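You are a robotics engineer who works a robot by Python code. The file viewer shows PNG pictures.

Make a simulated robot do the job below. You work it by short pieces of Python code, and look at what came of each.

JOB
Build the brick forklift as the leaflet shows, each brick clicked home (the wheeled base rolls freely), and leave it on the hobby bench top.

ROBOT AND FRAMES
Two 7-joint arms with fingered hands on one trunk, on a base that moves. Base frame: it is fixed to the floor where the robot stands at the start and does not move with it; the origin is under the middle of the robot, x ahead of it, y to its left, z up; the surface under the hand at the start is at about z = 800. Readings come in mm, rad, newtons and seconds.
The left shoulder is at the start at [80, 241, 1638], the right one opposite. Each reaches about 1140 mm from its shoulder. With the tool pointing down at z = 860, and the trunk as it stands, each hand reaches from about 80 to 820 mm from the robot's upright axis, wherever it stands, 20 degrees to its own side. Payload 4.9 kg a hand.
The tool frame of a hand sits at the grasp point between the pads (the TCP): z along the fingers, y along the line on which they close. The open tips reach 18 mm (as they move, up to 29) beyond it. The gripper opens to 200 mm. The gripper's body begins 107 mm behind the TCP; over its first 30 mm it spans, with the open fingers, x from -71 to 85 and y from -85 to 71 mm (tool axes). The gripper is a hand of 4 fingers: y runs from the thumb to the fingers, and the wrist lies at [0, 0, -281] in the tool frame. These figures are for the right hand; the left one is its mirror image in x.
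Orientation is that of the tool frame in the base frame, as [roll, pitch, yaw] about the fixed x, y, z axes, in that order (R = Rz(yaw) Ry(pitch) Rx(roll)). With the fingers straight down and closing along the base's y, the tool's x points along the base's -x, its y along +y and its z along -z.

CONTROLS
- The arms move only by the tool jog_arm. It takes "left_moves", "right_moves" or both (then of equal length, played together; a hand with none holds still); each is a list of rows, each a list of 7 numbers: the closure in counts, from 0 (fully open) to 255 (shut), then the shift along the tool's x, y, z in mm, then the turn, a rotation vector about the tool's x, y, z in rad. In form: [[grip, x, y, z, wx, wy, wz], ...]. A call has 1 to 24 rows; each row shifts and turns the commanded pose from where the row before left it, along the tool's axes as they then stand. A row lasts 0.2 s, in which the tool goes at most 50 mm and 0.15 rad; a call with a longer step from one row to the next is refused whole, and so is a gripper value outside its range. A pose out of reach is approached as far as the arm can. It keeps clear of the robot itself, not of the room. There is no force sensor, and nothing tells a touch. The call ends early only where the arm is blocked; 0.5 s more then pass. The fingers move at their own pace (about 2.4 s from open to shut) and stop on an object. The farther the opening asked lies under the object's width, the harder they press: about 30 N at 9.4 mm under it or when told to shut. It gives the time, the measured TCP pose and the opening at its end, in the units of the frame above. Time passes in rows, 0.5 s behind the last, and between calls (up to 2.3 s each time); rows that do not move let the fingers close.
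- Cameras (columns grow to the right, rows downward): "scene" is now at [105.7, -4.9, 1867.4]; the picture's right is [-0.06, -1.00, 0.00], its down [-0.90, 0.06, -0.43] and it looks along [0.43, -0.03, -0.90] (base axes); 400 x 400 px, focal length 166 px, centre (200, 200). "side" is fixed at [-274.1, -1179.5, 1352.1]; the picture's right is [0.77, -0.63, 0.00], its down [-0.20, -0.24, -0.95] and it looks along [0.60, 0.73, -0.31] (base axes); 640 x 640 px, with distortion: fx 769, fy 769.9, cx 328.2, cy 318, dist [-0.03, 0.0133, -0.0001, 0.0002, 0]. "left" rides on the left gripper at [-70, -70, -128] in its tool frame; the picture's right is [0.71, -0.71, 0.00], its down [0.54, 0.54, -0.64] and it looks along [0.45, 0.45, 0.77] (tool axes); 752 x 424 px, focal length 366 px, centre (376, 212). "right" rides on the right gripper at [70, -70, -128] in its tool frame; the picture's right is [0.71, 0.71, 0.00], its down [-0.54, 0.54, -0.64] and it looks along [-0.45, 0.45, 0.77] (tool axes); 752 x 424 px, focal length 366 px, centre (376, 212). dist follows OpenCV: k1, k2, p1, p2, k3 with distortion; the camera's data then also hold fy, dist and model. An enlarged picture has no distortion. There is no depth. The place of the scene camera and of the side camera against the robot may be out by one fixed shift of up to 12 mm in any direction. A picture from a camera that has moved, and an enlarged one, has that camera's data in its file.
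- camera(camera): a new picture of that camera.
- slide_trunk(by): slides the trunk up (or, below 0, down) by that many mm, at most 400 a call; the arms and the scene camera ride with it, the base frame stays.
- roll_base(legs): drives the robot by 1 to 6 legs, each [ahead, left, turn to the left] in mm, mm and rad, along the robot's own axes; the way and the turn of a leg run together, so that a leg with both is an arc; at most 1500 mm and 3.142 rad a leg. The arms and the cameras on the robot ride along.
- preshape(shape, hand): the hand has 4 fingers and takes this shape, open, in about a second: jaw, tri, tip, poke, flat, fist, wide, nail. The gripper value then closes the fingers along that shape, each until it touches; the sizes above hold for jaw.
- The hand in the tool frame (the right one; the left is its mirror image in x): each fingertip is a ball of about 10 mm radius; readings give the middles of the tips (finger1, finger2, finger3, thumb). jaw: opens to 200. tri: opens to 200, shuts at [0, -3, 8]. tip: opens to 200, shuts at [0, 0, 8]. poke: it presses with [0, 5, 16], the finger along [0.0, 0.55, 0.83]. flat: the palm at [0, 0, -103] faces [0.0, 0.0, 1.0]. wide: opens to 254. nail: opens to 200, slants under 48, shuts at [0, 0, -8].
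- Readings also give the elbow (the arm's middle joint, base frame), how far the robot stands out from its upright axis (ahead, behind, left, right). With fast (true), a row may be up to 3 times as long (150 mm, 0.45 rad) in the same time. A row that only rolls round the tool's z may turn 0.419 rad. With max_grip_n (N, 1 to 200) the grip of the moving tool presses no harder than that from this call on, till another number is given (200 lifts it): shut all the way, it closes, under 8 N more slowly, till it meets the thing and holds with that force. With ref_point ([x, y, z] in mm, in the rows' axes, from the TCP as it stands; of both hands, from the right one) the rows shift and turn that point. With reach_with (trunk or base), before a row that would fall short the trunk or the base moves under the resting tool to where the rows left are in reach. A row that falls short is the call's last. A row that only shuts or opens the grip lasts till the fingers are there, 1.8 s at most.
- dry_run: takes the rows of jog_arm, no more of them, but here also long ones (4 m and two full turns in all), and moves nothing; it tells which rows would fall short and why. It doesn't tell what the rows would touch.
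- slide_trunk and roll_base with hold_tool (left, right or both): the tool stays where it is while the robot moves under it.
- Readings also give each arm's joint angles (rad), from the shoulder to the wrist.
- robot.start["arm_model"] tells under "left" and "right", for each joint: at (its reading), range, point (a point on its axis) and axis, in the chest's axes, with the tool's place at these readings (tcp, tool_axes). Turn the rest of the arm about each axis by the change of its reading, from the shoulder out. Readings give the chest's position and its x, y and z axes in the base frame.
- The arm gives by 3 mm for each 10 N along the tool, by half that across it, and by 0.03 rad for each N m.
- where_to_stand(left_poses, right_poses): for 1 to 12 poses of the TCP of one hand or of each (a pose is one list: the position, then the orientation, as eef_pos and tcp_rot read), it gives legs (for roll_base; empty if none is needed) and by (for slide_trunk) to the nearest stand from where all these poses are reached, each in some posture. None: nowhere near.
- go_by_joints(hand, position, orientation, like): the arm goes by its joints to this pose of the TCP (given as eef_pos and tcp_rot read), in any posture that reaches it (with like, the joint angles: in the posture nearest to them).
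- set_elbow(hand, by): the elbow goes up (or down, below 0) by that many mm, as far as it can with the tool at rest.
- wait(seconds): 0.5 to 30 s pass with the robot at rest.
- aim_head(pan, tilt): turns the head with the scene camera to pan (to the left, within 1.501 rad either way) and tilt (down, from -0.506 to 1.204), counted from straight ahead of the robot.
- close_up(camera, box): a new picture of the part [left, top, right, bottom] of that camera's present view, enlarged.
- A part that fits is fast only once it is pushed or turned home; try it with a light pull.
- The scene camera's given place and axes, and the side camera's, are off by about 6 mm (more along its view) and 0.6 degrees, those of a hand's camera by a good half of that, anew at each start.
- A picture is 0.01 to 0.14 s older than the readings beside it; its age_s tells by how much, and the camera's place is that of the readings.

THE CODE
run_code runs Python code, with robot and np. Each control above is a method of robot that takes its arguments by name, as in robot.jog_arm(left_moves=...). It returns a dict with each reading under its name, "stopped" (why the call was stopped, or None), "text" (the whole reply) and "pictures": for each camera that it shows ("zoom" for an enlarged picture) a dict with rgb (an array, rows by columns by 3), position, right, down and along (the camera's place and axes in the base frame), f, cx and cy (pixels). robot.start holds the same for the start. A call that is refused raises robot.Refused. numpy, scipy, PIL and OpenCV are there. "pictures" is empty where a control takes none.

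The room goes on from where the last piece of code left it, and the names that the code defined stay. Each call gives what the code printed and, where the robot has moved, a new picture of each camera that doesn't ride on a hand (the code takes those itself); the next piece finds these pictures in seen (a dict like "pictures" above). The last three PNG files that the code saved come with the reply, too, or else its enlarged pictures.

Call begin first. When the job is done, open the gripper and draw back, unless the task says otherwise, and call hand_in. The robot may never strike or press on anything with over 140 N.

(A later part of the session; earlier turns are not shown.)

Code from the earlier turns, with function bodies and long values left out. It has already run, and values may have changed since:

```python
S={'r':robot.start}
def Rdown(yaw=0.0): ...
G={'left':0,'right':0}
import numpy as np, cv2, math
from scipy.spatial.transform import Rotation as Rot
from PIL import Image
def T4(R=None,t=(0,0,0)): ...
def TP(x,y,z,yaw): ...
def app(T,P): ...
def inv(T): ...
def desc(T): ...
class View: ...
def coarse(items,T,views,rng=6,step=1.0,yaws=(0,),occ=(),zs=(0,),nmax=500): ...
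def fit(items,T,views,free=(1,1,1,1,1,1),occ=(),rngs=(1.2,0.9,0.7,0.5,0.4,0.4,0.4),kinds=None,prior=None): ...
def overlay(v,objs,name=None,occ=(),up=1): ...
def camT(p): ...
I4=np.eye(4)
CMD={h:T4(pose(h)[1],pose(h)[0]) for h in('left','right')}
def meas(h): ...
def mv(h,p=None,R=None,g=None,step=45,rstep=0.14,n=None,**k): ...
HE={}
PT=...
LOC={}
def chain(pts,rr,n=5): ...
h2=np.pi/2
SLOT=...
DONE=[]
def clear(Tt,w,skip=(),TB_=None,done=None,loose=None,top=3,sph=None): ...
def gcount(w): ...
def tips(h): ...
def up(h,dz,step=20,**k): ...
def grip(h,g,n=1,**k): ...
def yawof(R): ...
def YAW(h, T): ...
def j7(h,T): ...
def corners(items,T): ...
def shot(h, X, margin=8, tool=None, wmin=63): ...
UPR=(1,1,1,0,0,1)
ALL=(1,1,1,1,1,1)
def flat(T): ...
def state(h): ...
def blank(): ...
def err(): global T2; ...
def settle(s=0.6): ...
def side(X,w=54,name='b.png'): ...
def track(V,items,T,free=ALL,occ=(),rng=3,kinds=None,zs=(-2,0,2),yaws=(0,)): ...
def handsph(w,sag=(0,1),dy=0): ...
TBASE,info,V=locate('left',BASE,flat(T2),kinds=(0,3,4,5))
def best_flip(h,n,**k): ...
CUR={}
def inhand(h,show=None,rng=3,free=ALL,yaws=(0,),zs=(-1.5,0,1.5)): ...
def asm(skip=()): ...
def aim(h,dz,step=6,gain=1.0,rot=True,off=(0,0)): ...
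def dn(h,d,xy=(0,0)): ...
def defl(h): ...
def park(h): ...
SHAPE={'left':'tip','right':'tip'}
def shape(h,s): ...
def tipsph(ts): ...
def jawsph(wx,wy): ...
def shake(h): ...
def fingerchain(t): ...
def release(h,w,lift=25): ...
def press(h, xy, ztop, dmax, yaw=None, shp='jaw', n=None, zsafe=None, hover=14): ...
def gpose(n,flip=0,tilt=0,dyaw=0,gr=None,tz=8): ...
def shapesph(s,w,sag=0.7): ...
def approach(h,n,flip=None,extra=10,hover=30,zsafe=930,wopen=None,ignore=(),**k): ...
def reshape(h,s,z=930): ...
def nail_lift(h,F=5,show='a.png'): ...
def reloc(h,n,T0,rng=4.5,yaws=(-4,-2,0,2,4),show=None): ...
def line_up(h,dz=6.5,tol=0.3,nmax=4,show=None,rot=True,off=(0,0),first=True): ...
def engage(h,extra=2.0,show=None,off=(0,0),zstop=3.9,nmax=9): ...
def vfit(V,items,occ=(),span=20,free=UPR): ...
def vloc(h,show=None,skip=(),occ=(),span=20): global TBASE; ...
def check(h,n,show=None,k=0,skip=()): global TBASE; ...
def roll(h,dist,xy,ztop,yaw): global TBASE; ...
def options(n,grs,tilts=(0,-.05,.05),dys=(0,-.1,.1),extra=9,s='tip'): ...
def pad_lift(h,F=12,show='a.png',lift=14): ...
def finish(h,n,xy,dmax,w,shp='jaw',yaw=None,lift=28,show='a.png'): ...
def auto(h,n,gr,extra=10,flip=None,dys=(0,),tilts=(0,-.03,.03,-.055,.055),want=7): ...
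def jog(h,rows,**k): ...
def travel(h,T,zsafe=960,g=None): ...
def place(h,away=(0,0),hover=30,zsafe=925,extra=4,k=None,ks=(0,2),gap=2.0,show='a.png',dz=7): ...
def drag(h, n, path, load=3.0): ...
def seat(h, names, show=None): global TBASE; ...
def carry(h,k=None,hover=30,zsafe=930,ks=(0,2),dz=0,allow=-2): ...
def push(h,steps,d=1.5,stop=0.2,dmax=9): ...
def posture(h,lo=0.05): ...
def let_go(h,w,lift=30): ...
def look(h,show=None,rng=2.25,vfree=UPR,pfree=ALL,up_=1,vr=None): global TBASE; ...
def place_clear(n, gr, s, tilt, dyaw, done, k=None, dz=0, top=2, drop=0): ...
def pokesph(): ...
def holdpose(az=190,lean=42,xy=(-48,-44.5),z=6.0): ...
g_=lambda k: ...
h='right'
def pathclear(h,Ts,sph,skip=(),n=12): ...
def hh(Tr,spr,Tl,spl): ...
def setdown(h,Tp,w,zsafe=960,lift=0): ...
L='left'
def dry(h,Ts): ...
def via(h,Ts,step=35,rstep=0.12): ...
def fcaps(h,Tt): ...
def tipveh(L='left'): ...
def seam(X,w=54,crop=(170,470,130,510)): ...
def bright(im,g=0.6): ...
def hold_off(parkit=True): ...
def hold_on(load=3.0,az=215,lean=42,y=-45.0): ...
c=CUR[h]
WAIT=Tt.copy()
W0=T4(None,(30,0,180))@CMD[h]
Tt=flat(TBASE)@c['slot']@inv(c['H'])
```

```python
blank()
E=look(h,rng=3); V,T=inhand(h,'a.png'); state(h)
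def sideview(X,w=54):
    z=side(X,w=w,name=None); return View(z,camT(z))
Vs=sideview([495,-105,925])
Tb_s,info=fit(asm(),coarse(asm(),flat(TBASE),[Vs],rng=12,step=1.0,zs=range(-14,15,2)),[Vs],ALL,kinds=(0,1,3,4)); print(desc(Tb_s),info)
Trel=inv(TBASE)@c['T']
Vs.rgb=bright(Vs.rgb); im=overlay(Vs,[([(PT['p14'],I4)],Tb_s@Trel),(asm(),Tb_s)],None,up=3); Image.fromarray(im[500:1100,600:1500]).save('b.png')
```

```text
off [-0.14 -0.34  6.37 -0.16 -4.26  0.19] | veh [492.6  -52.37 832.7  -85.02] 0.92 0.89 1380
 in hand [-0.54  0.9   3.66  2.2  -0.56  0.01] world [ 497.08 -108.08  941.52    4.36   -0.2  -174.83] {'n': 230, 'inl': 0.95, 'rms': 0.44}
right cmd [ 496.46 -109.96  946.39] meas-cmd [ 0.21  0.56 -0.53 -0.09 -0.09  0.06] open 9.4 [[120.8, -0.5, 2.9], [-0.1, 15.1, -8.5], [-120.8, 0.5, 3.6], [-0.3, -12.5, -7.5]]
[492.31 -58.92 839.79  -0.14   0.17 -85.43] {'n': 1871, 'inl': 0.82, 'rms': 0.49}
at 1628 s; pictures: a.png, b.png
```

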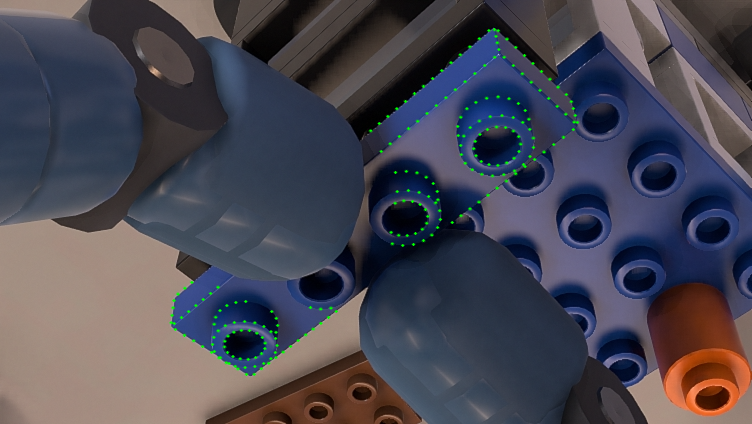

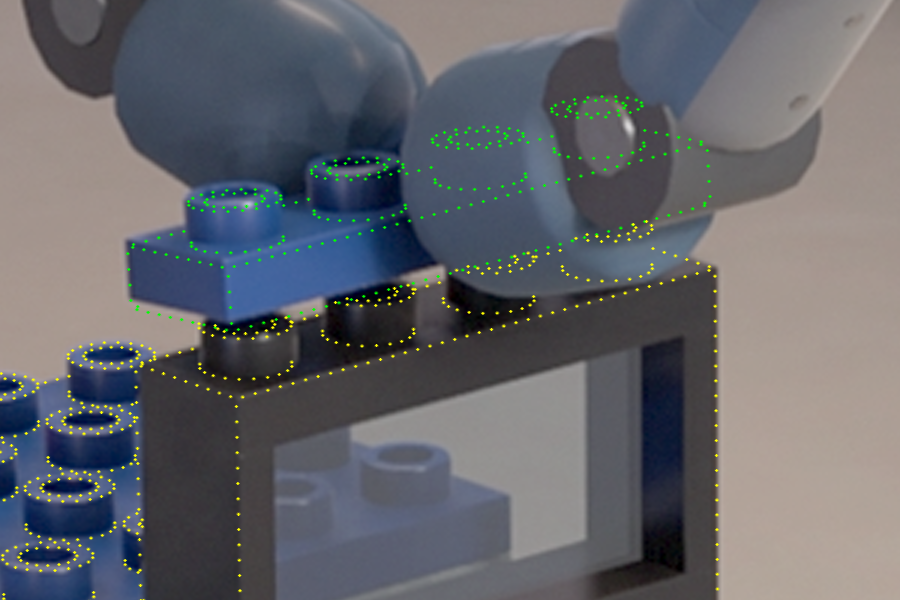

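```python
blank()
TSIDE=Tb_s@inv(flat(TBASE))
def inveh(V,Tb,caps):
    W=View(dict(rgb=V.rgb,f=V.f,cx=V.cx,cy=V.cy),inv(Tb)@V.C,caps); return W
def look2(h,show=None,vfree=UPR,pfree=ALL,rng=2.25,vr=None):
    global TSIDE
    c=CUR[h]; n=c['n']; it=[(PT[n],I4)]; E=look(h,rng=rng,vfree=vfree,vr=vr); Trel=inv(TBASE)@c['T']
    Vh=shot(h,corners(it,c['T']),margin=4,tool=c['tool'])
    caps=[(app(inv(TBASE),p),r_) for p,r_ in Vh.caps]
    if SHAPE[L]=='poke' and np.linalg.norm(CMD[L][:3,3]-TBASE[:3,3])<200: caps2=caps+[(app(inv(TBASE),p),r_) for p,r_ in fcaps(L,meas(L))]
    else: caps2=caps
    ctr=app(TBASE,(c['slot'][:3,3]+[20,0,50])/2); Vs=sideview(ctr+[0,0,-6]); T0=TSIDE@flat(TBASE)
    Vs.caps=[(app(T0,p),r_+1) for p,r_ in caps2]; occ=[(PT[n],T0@Trel)]
    Ts,i1=fit(asm(),coarse(asm(),T0,[Vs],rng=2.25,step=0.75,zs=(-1.5,0,1.5),occ=occ),[Vs],ALL,occ,kinds=(0,1,3,4))
    Ws=inveh(Vs,Ts,[(p,r_+1) for p,r_ in caps2]); Wh=inveh(Vh,TBASE,caps)
    # the side view is coarser: its edges count several times
    T,i2=fit(it,Trel,[Wh]+[Ws]*4,pfree,occ=asm(),rngs=(1.2,1.2,1,1,.8,.7,.6,.5,.5))
    c['T']=TBASE@T; c['H']=inv(c['tool'])@c['T']; Ev=T4(T[:3,:3]@c['slot'][:3,:3].T,T[:3,3]-c['slot'][:3,3]); c['E']=Ev
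    print('   two views',desc(Ev),i1['inl'],i2['inl'])
    if show:
        Ws.rgb=bright(Ws.rgb); im=overlay(Ws,[(it,T),(asm(),I4)],None,up=3); u,v=(Ws.pr(T[:3,3])*3).astype(int); u=int(np.clip(u,450,1470)); v=int(np.clip(v,300,1620)); Image.fromarray(im[v-300:v+300,u-450:u+450]).save(show)
    return Ev
E=look2(h,'b.png')
```

```text
off [-0.14 -0.34  6.37 -0.16 -4.27  0.19] | veh [492.6  -52.37 832.7  -85.02] 0.92 0.89 1380
   two views [ 0.25 -0.75  7.06 -0.61 -4.64  0.42] 0.88 0.88
at 1628 s; pictures: a.png, b.png
```

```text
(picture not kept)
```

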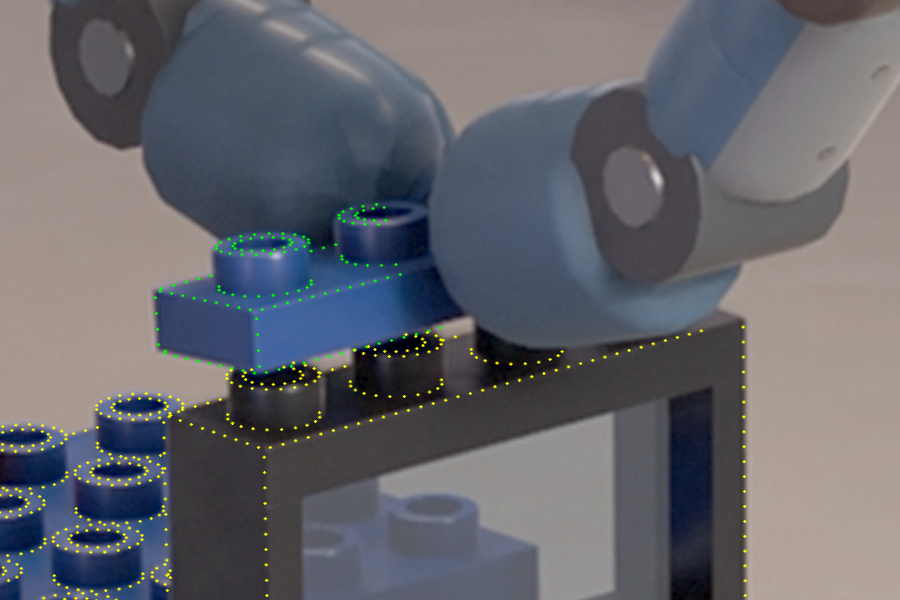

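```python
blank()
aim(h,5.6,step=3); E=look2(h)
for k in range(7):
    d=desc(E)
    if d[2]<3.7: break
    ex=d[:2]; e=np.where(np.abs(ex)>0.2,-0.8*ex,0)
    dn(h,1.0 if np.abs(ex).max()<0.6 else 0.0,e); E=look2(h,'b.png')
state(h)
```

```text
off [-1.16  0.37  4.75  0.39  0.78 -0.32] | veh [492.38 -52.76 831.96 -84.94] 0.91 0.91 1363
   two views [-0.69 -0.1   5.45 -0.03  0.41 -0.16] 0.89 0.87
 off [-0.43  0.17  4.12  0.41  0.78 -0.32] | veh [491.39 -51.72 832.92 -84.91] 0.92 0.91 1349
   two views [ 0.07 -0.29  4.82 -0.05  0.29 -0.13] 0.88 0.9
 off [ 0.19  0.18  4.16  0.36  3.32 -0.11] | veh [491.4  -51.76 832.88 -84.92] 0.93 0.91 1338
   two views [ 0.6  -0.21  4.75 -0.01  2.85  0.03] 0.88 0.91
 off [ 0.39  0.19  4.15  0.32  3.31 -0.1 ] | veh [491.4  -51.59 832.86 -84.91] 0.91 0.92 1339
   two views [ 0.82 -0.21  4.77 -0.05  2.82  0.02] 0.88 0.92
 off [-0.39  0.54  3.86  0.02  3.51 -0.18] | veh [491.49 -52.97 831.9  -84.87] 0.91 0.91 1349
   two views [ 0.08  0.07  4.58 -0.41  3.08 -0.05] 0.88 0.91
 off [-0.32  0.51  3.38  0.05  3.35 -0.09] | veh [492.42 -53.21 833.17 -84.82] 0.89 0.9 1336
   two views [ 0.19  0.05  4.1  -0.42  2.75  0.11] 0.88 0.94
 off [ 0.05  0.38  3.2   0.17  3.62 -0.07] | veh [492.69 -53.45 832.21 -84.85] 0.91 0.91 1345
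   two views [ 0.52 -0.05  3.86 -0.25  3.08  0.1 ] 0.88 0.91
 off [-0.21  0.46  2.92  0.12  3.28 -0.11] | veh [492.52 -53.15 832.38 -84.93] 0.93 0.92 1336
   two views [ 0.28 -0.01  3.65 -0.33  2.9   0.09] 0.89 0.91
right cmd [ 497.63 -109.    940.89] meas-cmd [ 0.55 -1.3  -1.36 -0.15 -0.07  0.04] open 10.2 [[120.8, -0.5, 2.9], [0.6, 14.1, -8.0], [-120.8, 0.5, 3.6], [-0.1, -13.9, -7.3]]
at 1638 s; pictures: scene, side, a.png, b.png
```

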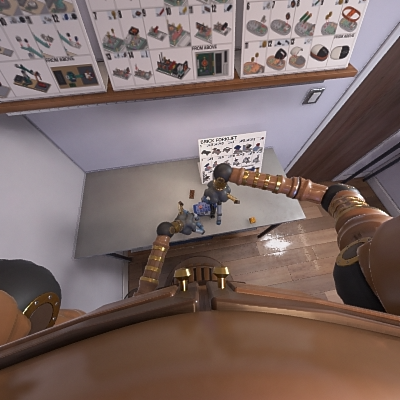

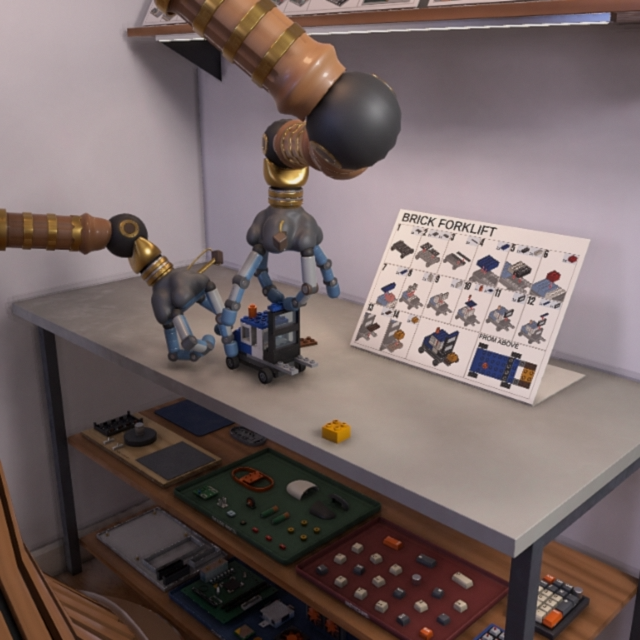

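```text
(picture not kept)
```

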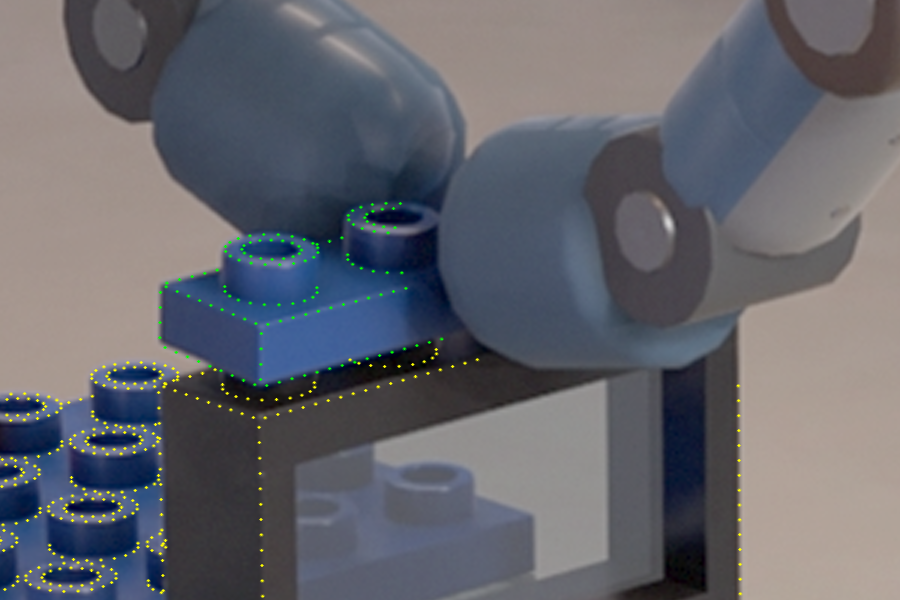

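```python
blank()
for k in range(4):
    dn(h,1.2,(-0.2 if k==0 else 0,0)); E=look2(h,'b.png'); d=desc(E); print('   defl',round(defl(h),1),S['r']['right_opening'])
    if abs(d[4])>5 or np.abs(d[:2]).max()>0.9 or d[2]<0.3: break
state(h)
```

```text
off [-0.91  0.58  2.67  0.08  3.   -0.1 ] | veh [492.04 -53.73 831.85 -84.92] 0.93 0.9 1359
   two views [-0.36  0.1   3.42 -0.48  2.45  0.15] 0.89 0.95
   defl 1.6 10.5
 off [-0.78  0.42  2.55  0.16  3.03 -0.13] | veh [492.46 -52.24 831.83 -84.81] 0.92 0.89 1334
   two views [-0.22 -0.06  3.31 -0.42  2.42  0.13] 0.88 0.94
   defl 1.8 11.3
 off [-0.78  0.53  2.48  0.02  3.02 -0.15] | veh [491.94 -51.78 831.85 -84.89] 0.91 0.9 1331
   two views [-0.26  0.07  3.18 -0.52  2.5   0.13] 0.88 0.92
   defl 2.8 11.5
 off [-0.72  0.5   2.19  0.03  3.27 -0.1 ] | veh [492.28 -52.14 832.69 -84.89] 0.93 0.89 1323
   two views [-0.23  0.06  2.88 -0.44  2.84  0.13] 0.88 0.94
   defl 4.8 12.5
right cmd [ 497.61 -108.82  936.09] meas-cmd [ 0.52  0.26 -4.8  -0.15 -0.19  0.04] open 12.5 [[120.8, -0.5, 2.9], [0.6, 14.7, -8.8], [-120.8, 0.5, 3.6], [-0.5, -13.7, -9.4]]
at 1642 s; pictures: scene, side, a.png, b.png
```

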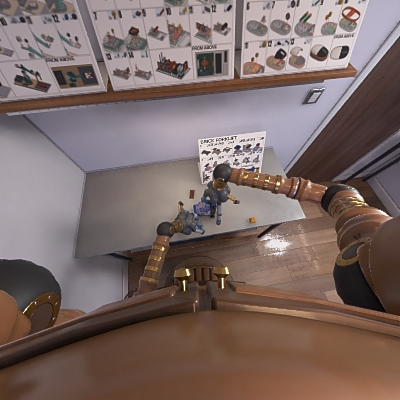

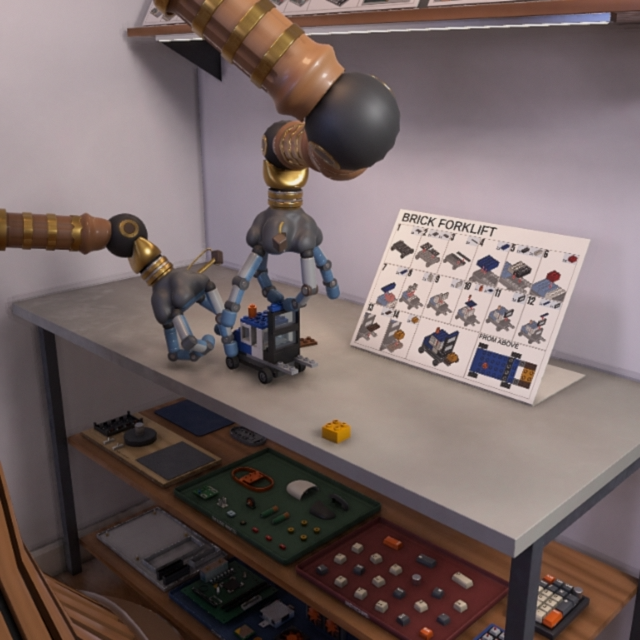

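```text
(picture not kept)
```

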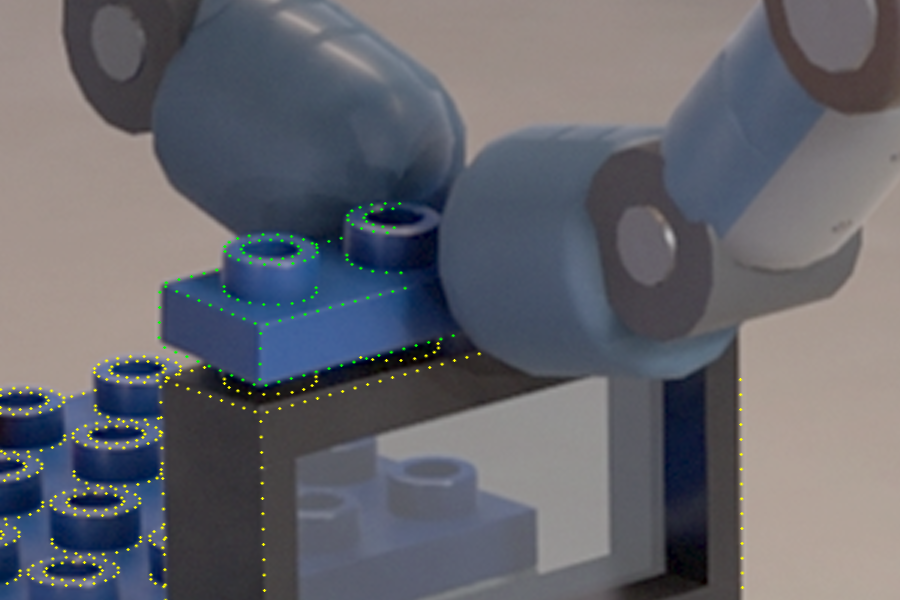

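```python
blank()
up(h,3.2,step=1.5); settle(); print(defl(h)); grip(h,gcount(36),2); settle(); up(h,30,step=6); settle()
E=check(h,'p14','a.png',k=2); print(desc(E))
Image.fromarray(bright(side([495,-105,925],w=54,name=None)['rgb'])).save('b.png')
```

```text
1.9111989049381464
 check p14 [-0.54  0.4   2.25 -0.28  2.76  0.04] | veh [492.57 -52.92 832.75 -84.85] 0.91 0.91 1595
[-0.54  0.4   2.25 -0.28  2.76  0.04]
at 1648 s; pictures: scene, side, a.png, b.png
```

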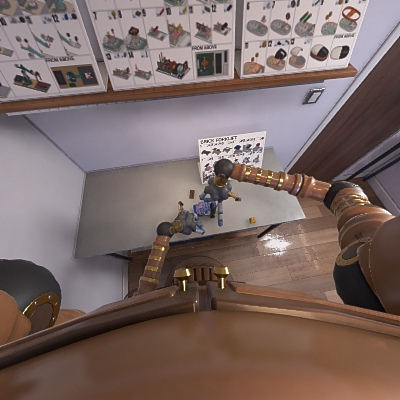

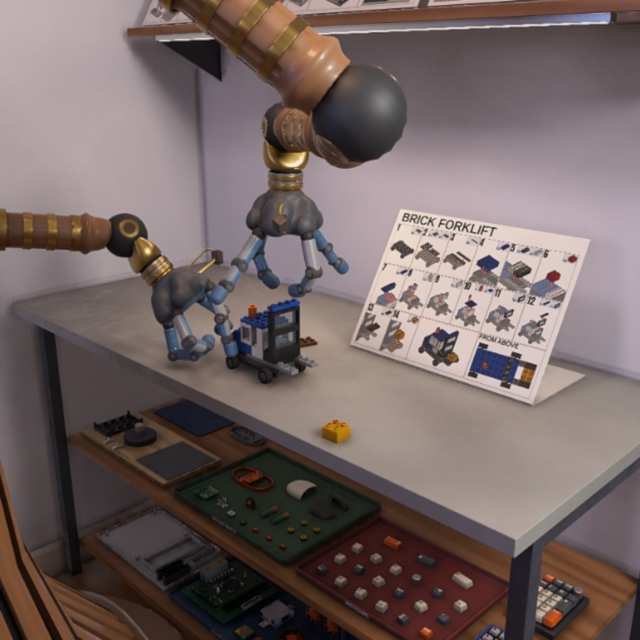

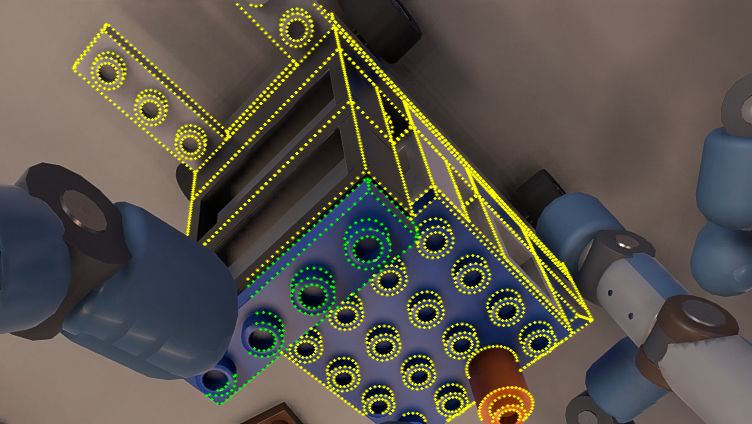

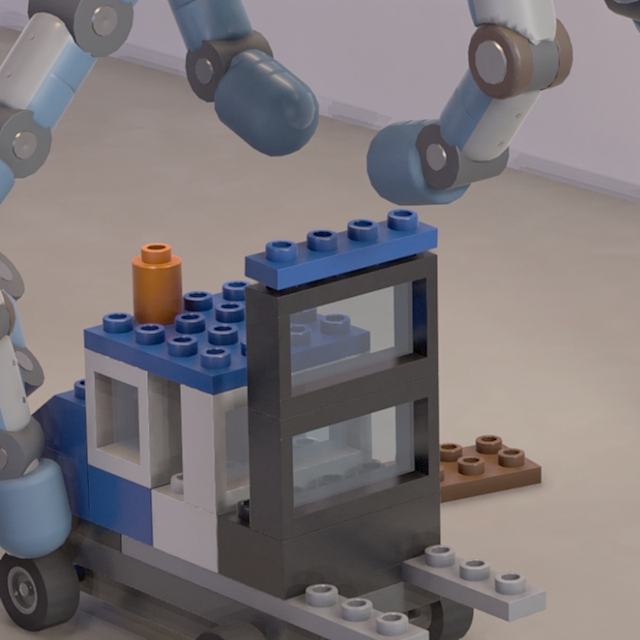

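```python
blank()
grip(h,G[h],1,max_grip_n=30)
press(h,(56,0),102.4+6.4+4.2+2.6,9,yaw=h2,shp='jaw',n='p14')
grip(h,gcount(70),2); settle(); E=check(h,'p14','a.png',k=2)
Image.fromarray(bright(side([495,-105,925],w=54,name=None)['rgb'])).save('b.png'); state(L)
```

```text
press aim [-0.66 -1.62 10.41] {'n': 754, 'inl': 0.88, 'rms': 0.37}
 sank 3.9 defl 5.1 [-0.28  0.18 -5.59 -0.1   0.12 -0.1 ]
 defl 9.3
 check p14 [-0.51  0.22  0.07 -0.29  1.54  0.04] | veh [492.31 -51.69 833.08 -84.89] 0.94 0.9 1106
left cmd [439.35  -4.68 836.7 ] meas-cmd [-1.41 -3.29 -3.23  0.22  0.   -0.24] open 0.2 [[-34.3, 0.2, -38.9], [0.3, 34.2, -37.8], [33.8, 0.2, -39.3], [0.3, -0.6, 7.8]]
at 1669 s; pictures: scene, side, a.png, b.png
```

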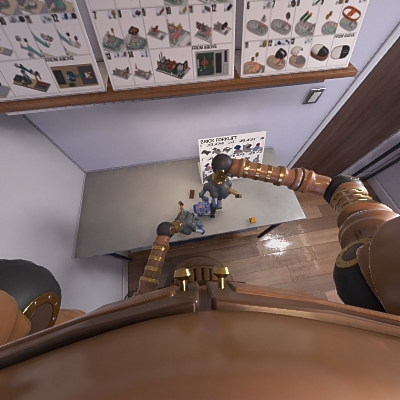

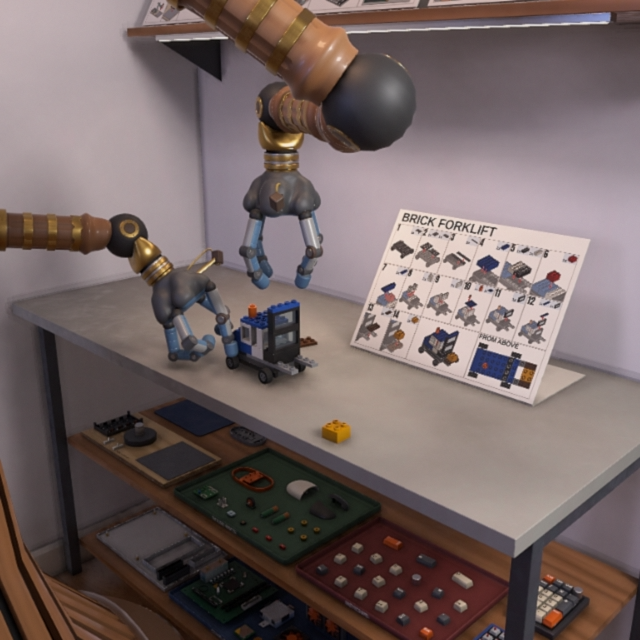

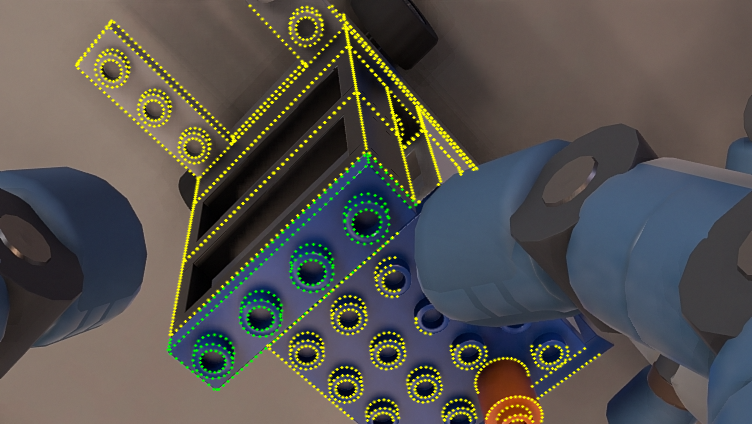

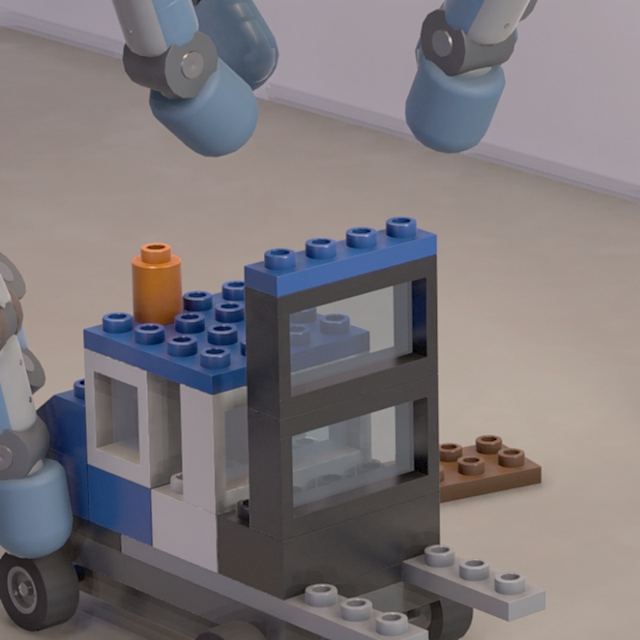

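```python
blank()
X=app(TBASE,[56,-32,102.4])
z=side(X,w=54,name=None); Vs=View(z,camT(z)); u,v=Vs.pr(app(TSIDE,X)).astype(int)
A=cv2.resize(bright(z['rgb'])[v-60:v+46,u-50:u+138],None,fx=4,fy=4,interpolation=cv2.INTER_CUBIC)
V=shot(h,np.array([app(TBASE,[x,-32,z_]) for x in(48,64) for z_ in(98,110)]),margin=2)
Image.fromarray(np.vstack([A,bright(V.rgb)])).save('a.png')
CUR[h]['H']=inv(meas(h))@TBASE@c['slot']; E=look2(h,'b.png')
```

```text
off [-0.61  0.67 -0.88  0.27  0.15 -0.02] | veh [492.29 -51.71 833.11 -84.89] 0.92 0.9 1284
   two views [ 0.01  0.08  0.39 -0.28 -0.93  0.17] 0.87 0.91
at 1669 s; pictures: a.png, b.png
```

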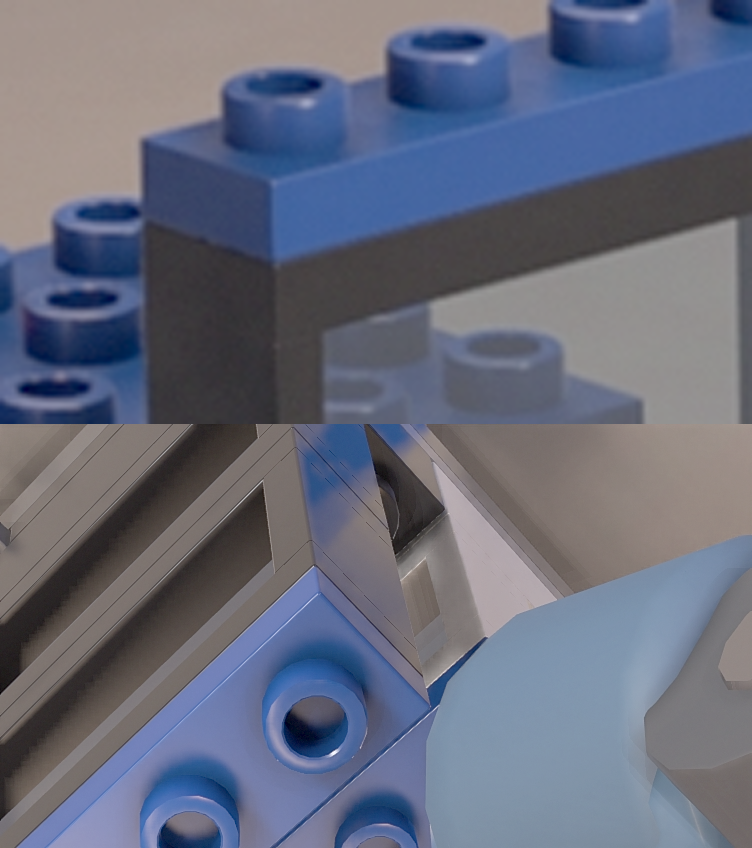

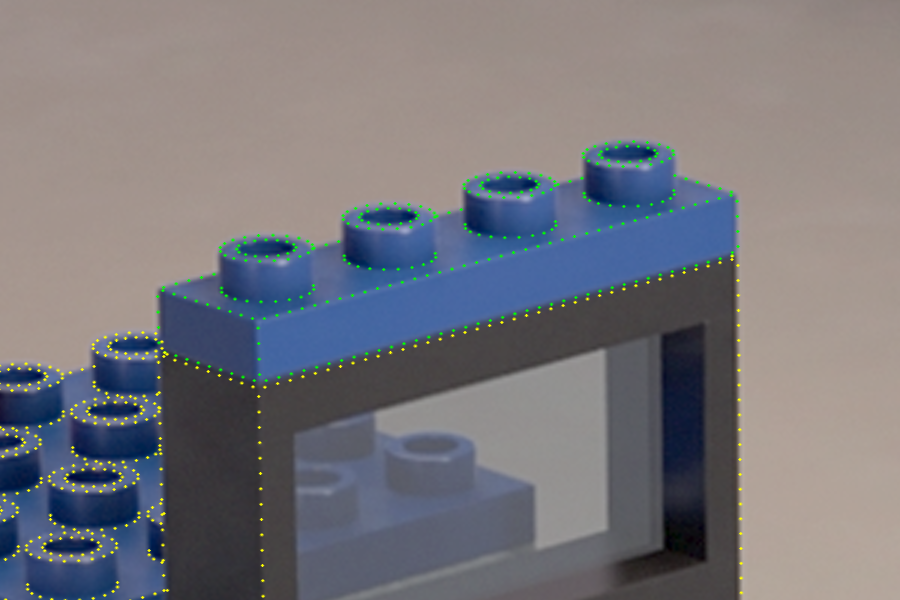

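```python
blank()
DONE.append('p14')
seat(h,['p14','roof'])
W=T4(Rdown(np.radians(-39)),(470,-300,1000))
via(h,[T4(None,(0,-40,30))@CMD[h],W]); hold_off(); posture(h)
shape(h,'tri'); print('tri open',tips(h).tolist()); grip(h,gcount(40),2); settle(); print('tri 40',tips(h).tolist())
A=side(CMD[h][:3,3]+[0,0,55],w=110,name=None)['rgb']
shape(h,'tip'); grip(h,gcount(32),2); settle(); print('tip 32',tips(h).tolist())
z1=side(CMD[h][:3,3]+[0,0,55],w=110,name=None); Ttool=meas(h)
grip(h,255,2,max_grip_n=10); settle(1); print('tip shut',tips(h).tolist())
z2=side(CMD[h][:3,3]+[0,0,55],w=110,name=None)
Image.fromarray(np.hstack([A,z1['rgb'],z2['rgb']])).save('a.png')
```

```text
seat [('p14', 0.04, 0.09, 0.93), ('roof', -0.19, 0.19, 0.97)] | veh [492.15 -51.77 832.87  -0.19  -0.16 -84.81] 0.92
 joints [1.415, 0.969, -2.0, 2.143, 0.845, -1.592, -0.037] -> [1.415, 0.969, -2.002, 2.143, 0.843, -1.592, -0.037]
tri open [[109.2, -0.1, 9.3], [-0.4, 108.9, 9.1], [-108.3, 0.6, 9.0], [-0.3, -108.5, 9.2]]
tri 40 [[30.6, 1.1, 8.2], [0.1, 30.2, 7.1], [-29.6, -0.2, 7.6], [-0.1, -30.6, 8.2]]
tip 32 [[146.1, -0.2, -12.9], [-0.2, 26.1, 8.0], [-145.0, 0.1, -11.6], [0.3, -25.6, 8.0]]
tip shut [[116.4, -0.1, 5.7], [-0.2, 6.1, 8.0], [-118.4, 0.0, 5.8], [0.1, -7.7, 8.3]]
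at 1695 s; pictures: scene, side, a.png
```

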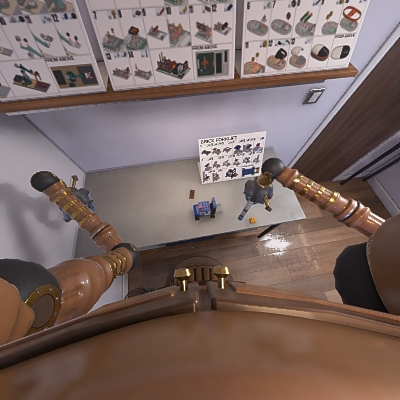

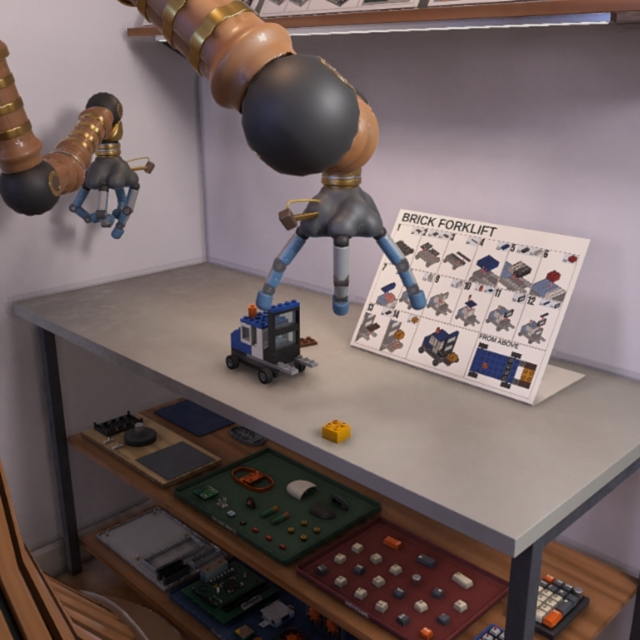

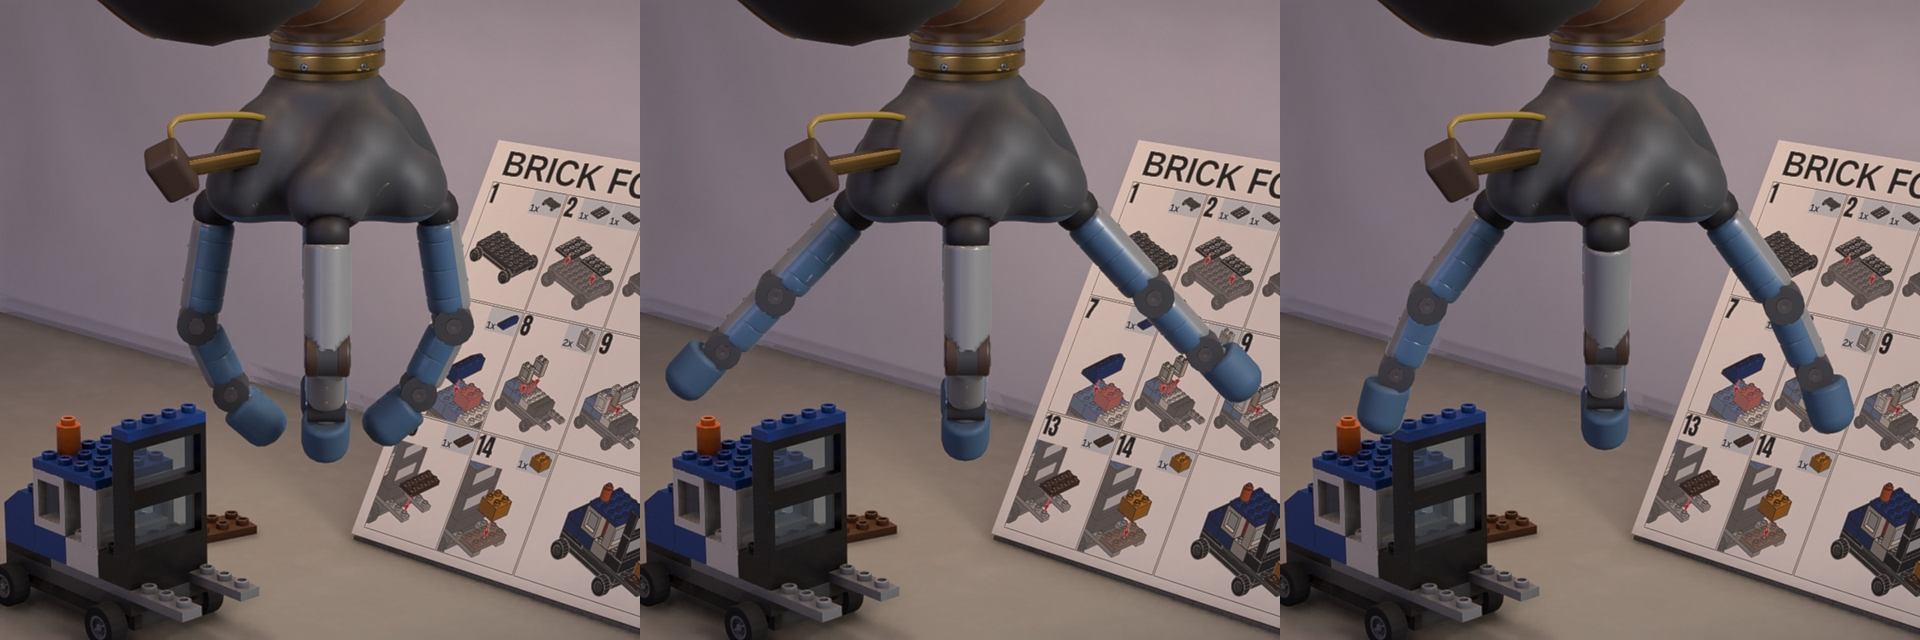

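```python
blank()
grip(h,gcount(60),2)
def fchain2(t):
    t=np.array(t,float); r_=np.hypot(t[0],t[1]); u=np.array([t[0],t[1],0])/max(r_,1e-6); ez=np.array([0,0,1.]); f=lambda r,z:u*r+z*ez
    if r_>105:
        s=np.clip((145-r_)/28,0,1.1); return chain([t,f(128-17.4*s,-26+11.5*s),f(100-7*s,-56+3.5*s),f(62,-105)],[13,12,12,12])
    if t[2]<-2: return chain([t,f(r_+25,t[2]-5),f(r_+47-0.2*(r_-15),-48),f(62,-106)],[11.5,13,12.5,12])
    return chain([t,f(r_+19.5-0.15*(r_-30),-7-0.15*(r_-30)),f(r_+36.6-0.3*(r_-30),-45),f(62,-106)],[11.5,13,12.5,12])
def sph2(ts,h='right'):
    P=[];R=[];K=[]
    for t in ts: a,b=fchain2(t);P+=a;R+=b;K+=[int(np.hypot(t[0],t[1])>105)]*len(a)
    for x,y in[(0,0),(40,0),(-40,0),(0,40),(0,-40)]: P.append((x,y,-132));R.append(30);K.append(2)
    P.append((70 if h=='right' else -70,-70,-138));R.append(22);K.append(2)
    return np.array(P,float),np.array(R,float),np.array(K)
def tip2(w,side=117,z=8): zs=-12+17.7*(145-side)/28; return sph2([(side,0,zs),(0,w/2+10,z),(-side,0,zs),(0,-w/2-10,z)])
def jaw2(w): r_=w/2+10; return sph2([(r_,0,8),(0,r_,8),(-r_,0,8),(0,-r_,8)])
def Rxyz(x=0,y=0,z=0): return Rot.from_euler('xyz',[x,y,z]).as_matrix()
def vclear(Tv,sph,done,top=1,skip=()): return clear(flat(TBASE)@Tv,0,skip,done=done,loose=[],top=top,sph=sph)
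D13=DONE+['brown']
print('yellow, tip pinch: rows = hand yaw, columns = (tilt, roll)')
for phi in (15,20,25,30,35,40):
    out=[]
    for th,ps in ((0,0),(0,.1),(0.04,.1),(0.2,0),(0.2,.1),(0.33,0),(0.33,.1)):
        R=Rdown(np.radians(phi))@Rxyz(y=th)@Rxyz(x=ps); R2=Rdown(np.radians(phi))@Rxyz(y=th)@Rxyz(x=-ps)
        ctr=np.array([96,0,12.8+3.3+15]); b=max((vclear(T4(Q,ctr-8*Q[:,2]),tip2(34),DONE)[0][::-1] for Q in (R,R2))); out.append(b)
    print(phi,out)
```

```text
yellow, tip pinch: rows = hand yaw, columns = (tilt, roll)
15 [(-15.1, 'V.wb'), (-14.3, 'V.wb'), (-14.3, 'V.wb'), (-15.2, 'V.wb'), (-15.0, 'V.wb'), (-12.7, 'V.roof'), (-12.5, 'V.roof')]
20 [(-8.3, 'V.roof'), (-4.8, 'V.roof'), (-5.0, 'V.roof'), (-7.4, 'V.roof'), (-5.9, 'V.roof'), (-7.1, 'V.roof'), (-6.9, 'V.roof')]
25 [(0.0, 'V.roof'), (3.1, 'V.k1'), (2.9, 'V.roof'), (1.0, 'V.roof'), (2.7, 'V.roof'), (1.7, 'V.roof'), (1.9, 'V.roof')]
30 [(-0.5, 'V.k1'), (-0.2, 'V.k1'), (0.0, 'V.k1'), (1.9, 'V.k1'), (2.9, 'V.k1'), (3.0, 'V.k1'), (2.8, 'V.p14')]
35 [(-4.5, 'V.k1'), (-4.0, 'V.k1'), (-3.7, 'V.k1'), (-1.7, 'V.k1'), (-1.0, 'V.k1'), (-0.4, 'V.k1'), (1.2, 'V.k1')]
40 [(-8.3, 'V.k1'), (-7.7, 'V.k1'), (-7.4, 'V.k1'), (-5.6, 'V.k1'), (-4.9, 'V.k1'), (-3.8, 'V.k1'), (-2.5, 'V.k1')]
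at 1697 s; pictures: scene, side, a.png
```

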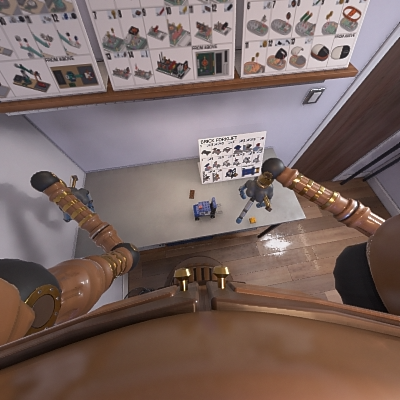

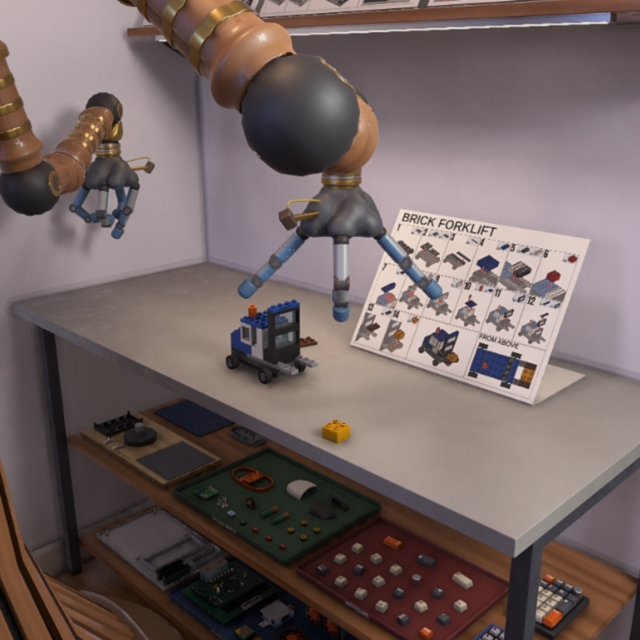

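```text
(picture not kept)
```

```python
blank()
from scipy.spatial import ConvexHull
def nail2(r_,side): zs=-12+17.7*(145-side)/28; return sph2([(side,0,zs),(0,r_,-8.1),(-side,0,zs),(0,-r_,-8.1)])
def support(Tp,pt,studs):
    th=np.linspace(0,2*np.pi,16,endpoint=False); P=np.array([(x+4.2*np.cos(t),y+4.2*np.sin(t),0) for x,y in studs for t in th]); Q=app(inv(Tp),P); m=(np.abs(Q[:,0])<pt.a)&(np.abs(Q[:,1])<pt.b)
    if m.sum()<3: return -9
    H=ConvexHull(P[m,:2]); return float(-(H.equations[:,:2]@Tp[:2,3]+H.equations[:,2]).max())
FS=[(x,y) for x in(72,88,104) for y in(-24,24)]
res=[]
for e in (24,27):
  Gp,w=gpose('brown',0,gr=('y',(e,0,11.5)),tz=-8.1)
  for phi in (10,14,18,22,26):
    best=[]
    for cx in (96,99,102,105):
      for cy in (0,3,6,9):
        Tp=TP(cx,cy,10.6,np.radians(90-phi))
        cl=min(vclear(Tp@Gp,s_,DONE,skip=('g1','g2'))[0][::-1] for s_ in (nail2(23,120),nail2(30,145)))
        best.append((cl[0],cl[1],cx,cy,round(support(Tp,PT['brown'],FS),1)))
    print(e,phi,sorted([b for b in best if b[4]>3.5])[::-1][:3])
print(clear(LOC['brown']@Gp,0,('brown',),sph=nail2(31,145),top=5))
```

```text
24 10 [(-4.0, 'V.black', 102, 9, 6.2), (-4.7, 'V.black', 99, 9, 9.2), (-4.7, 'V.black', 96, 9, 11.3)]
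24 14 [(-1.0, 'V.black', 102, 9, 6.2), (-2.1, 'V.black', 99, 9, 8.8), (-2.4, 'V.black', 96, 9, 10.7)]
24 18 [(1.9, 'V.k1', 102, 9, 6.1), (0.8, 'V.black', 99, 9, 8.3), (-0.0, 'V.black', 96, 9, 10.1)]
24 22 [(4.7, 'V.k1', 102, 9, 5.3), (3.7, 'V.black', 99, 9, 7.7), (2.5, 'V.black', 96, 9, 9.4)]
24 26 [(4.8, 'V.k1', 102, 6, 5.1), (4.5, 'V.k2', 102, 9, 4.7), (3.1, 'V.k2', 99, 6, 6.8)]
27 10 [(-1.1, 'V.black', 102, 9, 6.2), (-1.7, 'V.black', 99, 9, 9.2), (-1.8, 'V.black', 96, 9, 11.3)]
27 14 [(2.0, 'V.black', 102, 9, 6.2), (0.9, 'V.black', 99, 9, 8.8), (0.5, 'V.black', 96, 9, 10.7)]
27 18 [(4.8, 'V.k1', 102, 9, 6.1), (3.8, 'V.black', 99, 9, 8.3), (2.9, 'V.black', 96, 9, 10.1)]
27 22 [(7.6, 'V.k1', 102, 9, 5.3), (5.4, 'V.k2', 99, 9, 7.7), (4.7, 'V.k1', 102, 6, 5.7)]
27 26 [(5.8, 'V.k2', 102, 6, 5.1), (4.9, 'V.k1', 102, 3, 5.6), (4.5, 'V.k2', 102, 9, 4.7)]
[('table', 2.4), ('wheel', 5.5), ('base', 6.2), ('V.p34', 7.8), ('V.bl2', 10.0)]
at 1697 s; pictures: a.png
```

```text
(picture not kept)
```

```python
blank()
def twopose(Tf,th,w,x0=0,ztop=10.6,y0=0,pair=-45):
    # Tf: frame of the part with x forward; the two front tips of the jaw rest on the stud tops
    R=Rxyz(y=np.radians(th))@Rdown(np.radians(pair)); r_=w/2+10
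    f=np.array([[r_,0,8],[0,r_,8],[-r_,0,8],[0,-r_,8.]])@R.T; m=f[np.argsort(-f[:,0])[:2]].mean(0)
    return Tf@T4(R,np.array([x0,y0,ztop+11.5])-m)
for w in (12,25,40):
  for x0 in (0,-5):
    out=[]
    for th in (20,25,30,35,40):
        a=vclear(twopose(TP(96,0,6.4,0),th,w,x0),jaw2(w),DONE)[0]; b=vclear(twopose(TP(100,7,10.6,np.radians(-22)),th,w,x0),jaw2(w),DONE)[0]
        out.append((th,a[1],b[1]))
    print(w,x0,out)
Tv=twopose(TP(96,0,6.4,0),32,25); Tw=flat(TBASE)@Tv
print(desc(Tw),'cam',app(Tv,HE['right'][:3,3]).round(), 'hands',hh(Tw,jaw2(25),flat(TBASE)@holdpose(215,42,(-48,-45),4),pokesph()))
dry(h,[T4(None,(0,-40,60))@Tw,Tw,flat(TBASE)@twopose(TP(100,7,10.6,np.radians(-22)),32,25)])
```

```text
12 0 [(20, -12.0, -18.7), (25, -9.7, -13.7), (30, -7.1, -11.2), (35, -4.4, -8.6), (40, -1.5, -6.0)]
12 -5 [(20, -17.0, -19.7), (25, -14.7, -18.4), (30, -12.1, -15.3), (35, -9.4, -13.3), (40, -6.5, -10.6)]
25 0 [(20, -16.1, -19.1), (25, -14.3, -19.6), (30, -13.3, -18.4), (35, -10.8, -16.0), (40, -7.4, -12.9)]
25 -5 [(20, -18.6, -18.7), (25, -18.6, -17.9), (30, -16.6, -19.5), (35, -14.3, -19.7), (40, -12.4, -17.5)]
40 0 [(20, -19.1, -18.3), (25, -18.0, -18.9), (30, -18.0, -17.3), (35, -15.4, -19.3), (40, -13.4, -20.7)]
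40 -5 [(20, -14.4, -13.7), (25, -15.8, -15.0), (30, -17.5, -16.6), (35, -19.0, -18.5), (40, -16.8, -19.6)]
[ 500.04 -138.08  876.86 -156.16  -22.01   45.44] cam [ 70.   1. 209.] hands 94.8
every row is in reach
right fingertips at the last pose, as now bent (base frame): [[633.0, -94.0, 947.0], [532.0, -169.0, 859.0], [387.0, -201.0, 837.0], [492.0, -106.0, 889.0]]
at 1697 s; pictures: scene, side, a.png
```

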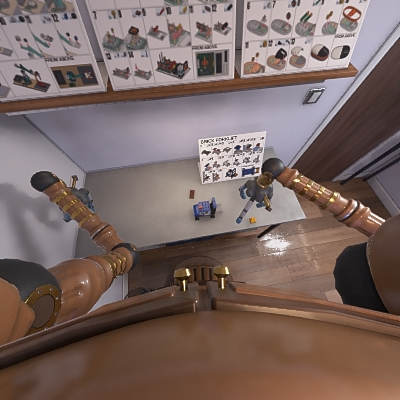

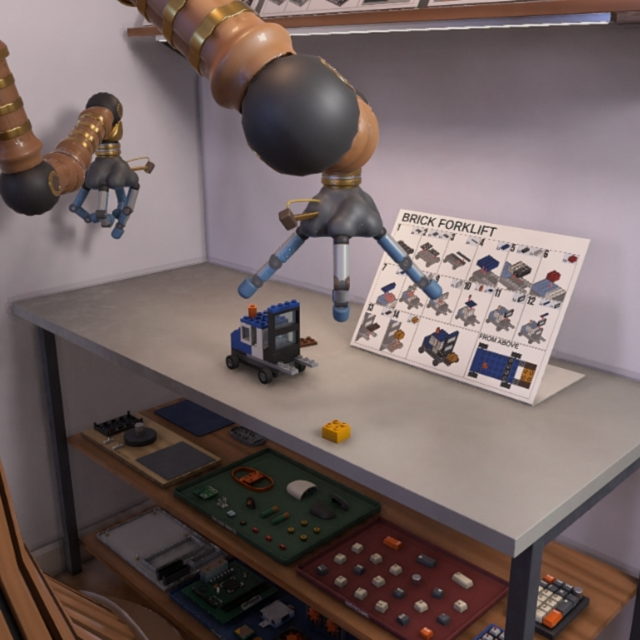

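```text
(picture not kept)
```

```python
blank()
reshape(h,'nail',1000); grip(h,gcount(41),2)
gr4=('y',(26,0,9.9)); Gp,w=gpose('brown',0,gr=gr4,tz=-8.1)
W1=T4(Rdown(-0.6),(520,-60,1040)); W2=T4(Rdown(-0.2),(570,60,1040)); W3=T4(None,(0,10,190))@LOC['brown']@Gp; W4=T4(None,(0,0,40))@LOC['brown']@Gp
print(pathclear(h,[W1,W2,W3,W4],nail2(31,145),skip=('brown',),n=25)); dry(h,[W1,W2,W3,W4,LOC['brown']@Gp])
print(clear(LOC['brown']@Gp,0,('brown',),sph=nail2(31,145),top=7))
side(LOC['brown'][:3,3],w=110)
```

```text
('V.slope', 6.1)
every row is in reach
right fingertips at the last pose, as now bent (base frame): [[508.0, 35.0, 815.0], [657.0, 45.0, 810.0], [797.0, -5.0, 815.0], [649.0, -15.0, 810.0]]
[('table', 0.8), ('wheel', 5.3), ('base', 6.4), ('V.p34', 7.9), ('V.bl2', 10.2), ('V.slope', 19.2), ('leaf', 23.8)]
at 1702 s; pictures: scene, side, a.png, b.png
```

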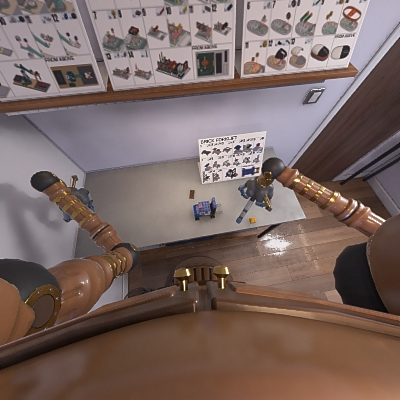

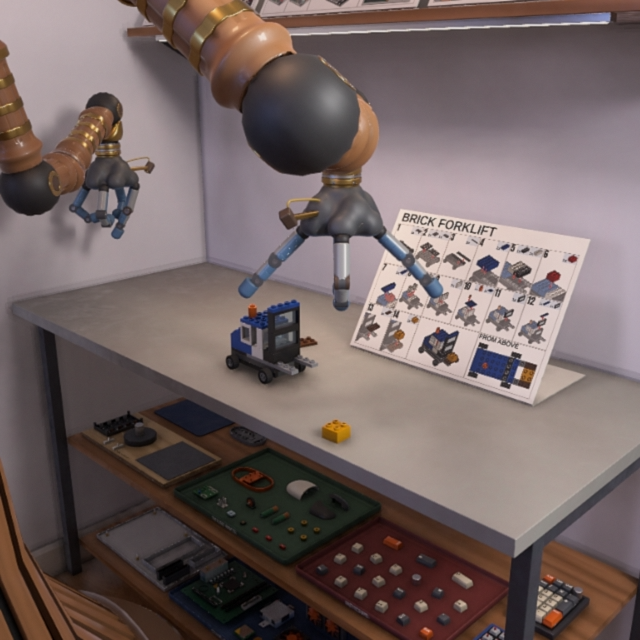

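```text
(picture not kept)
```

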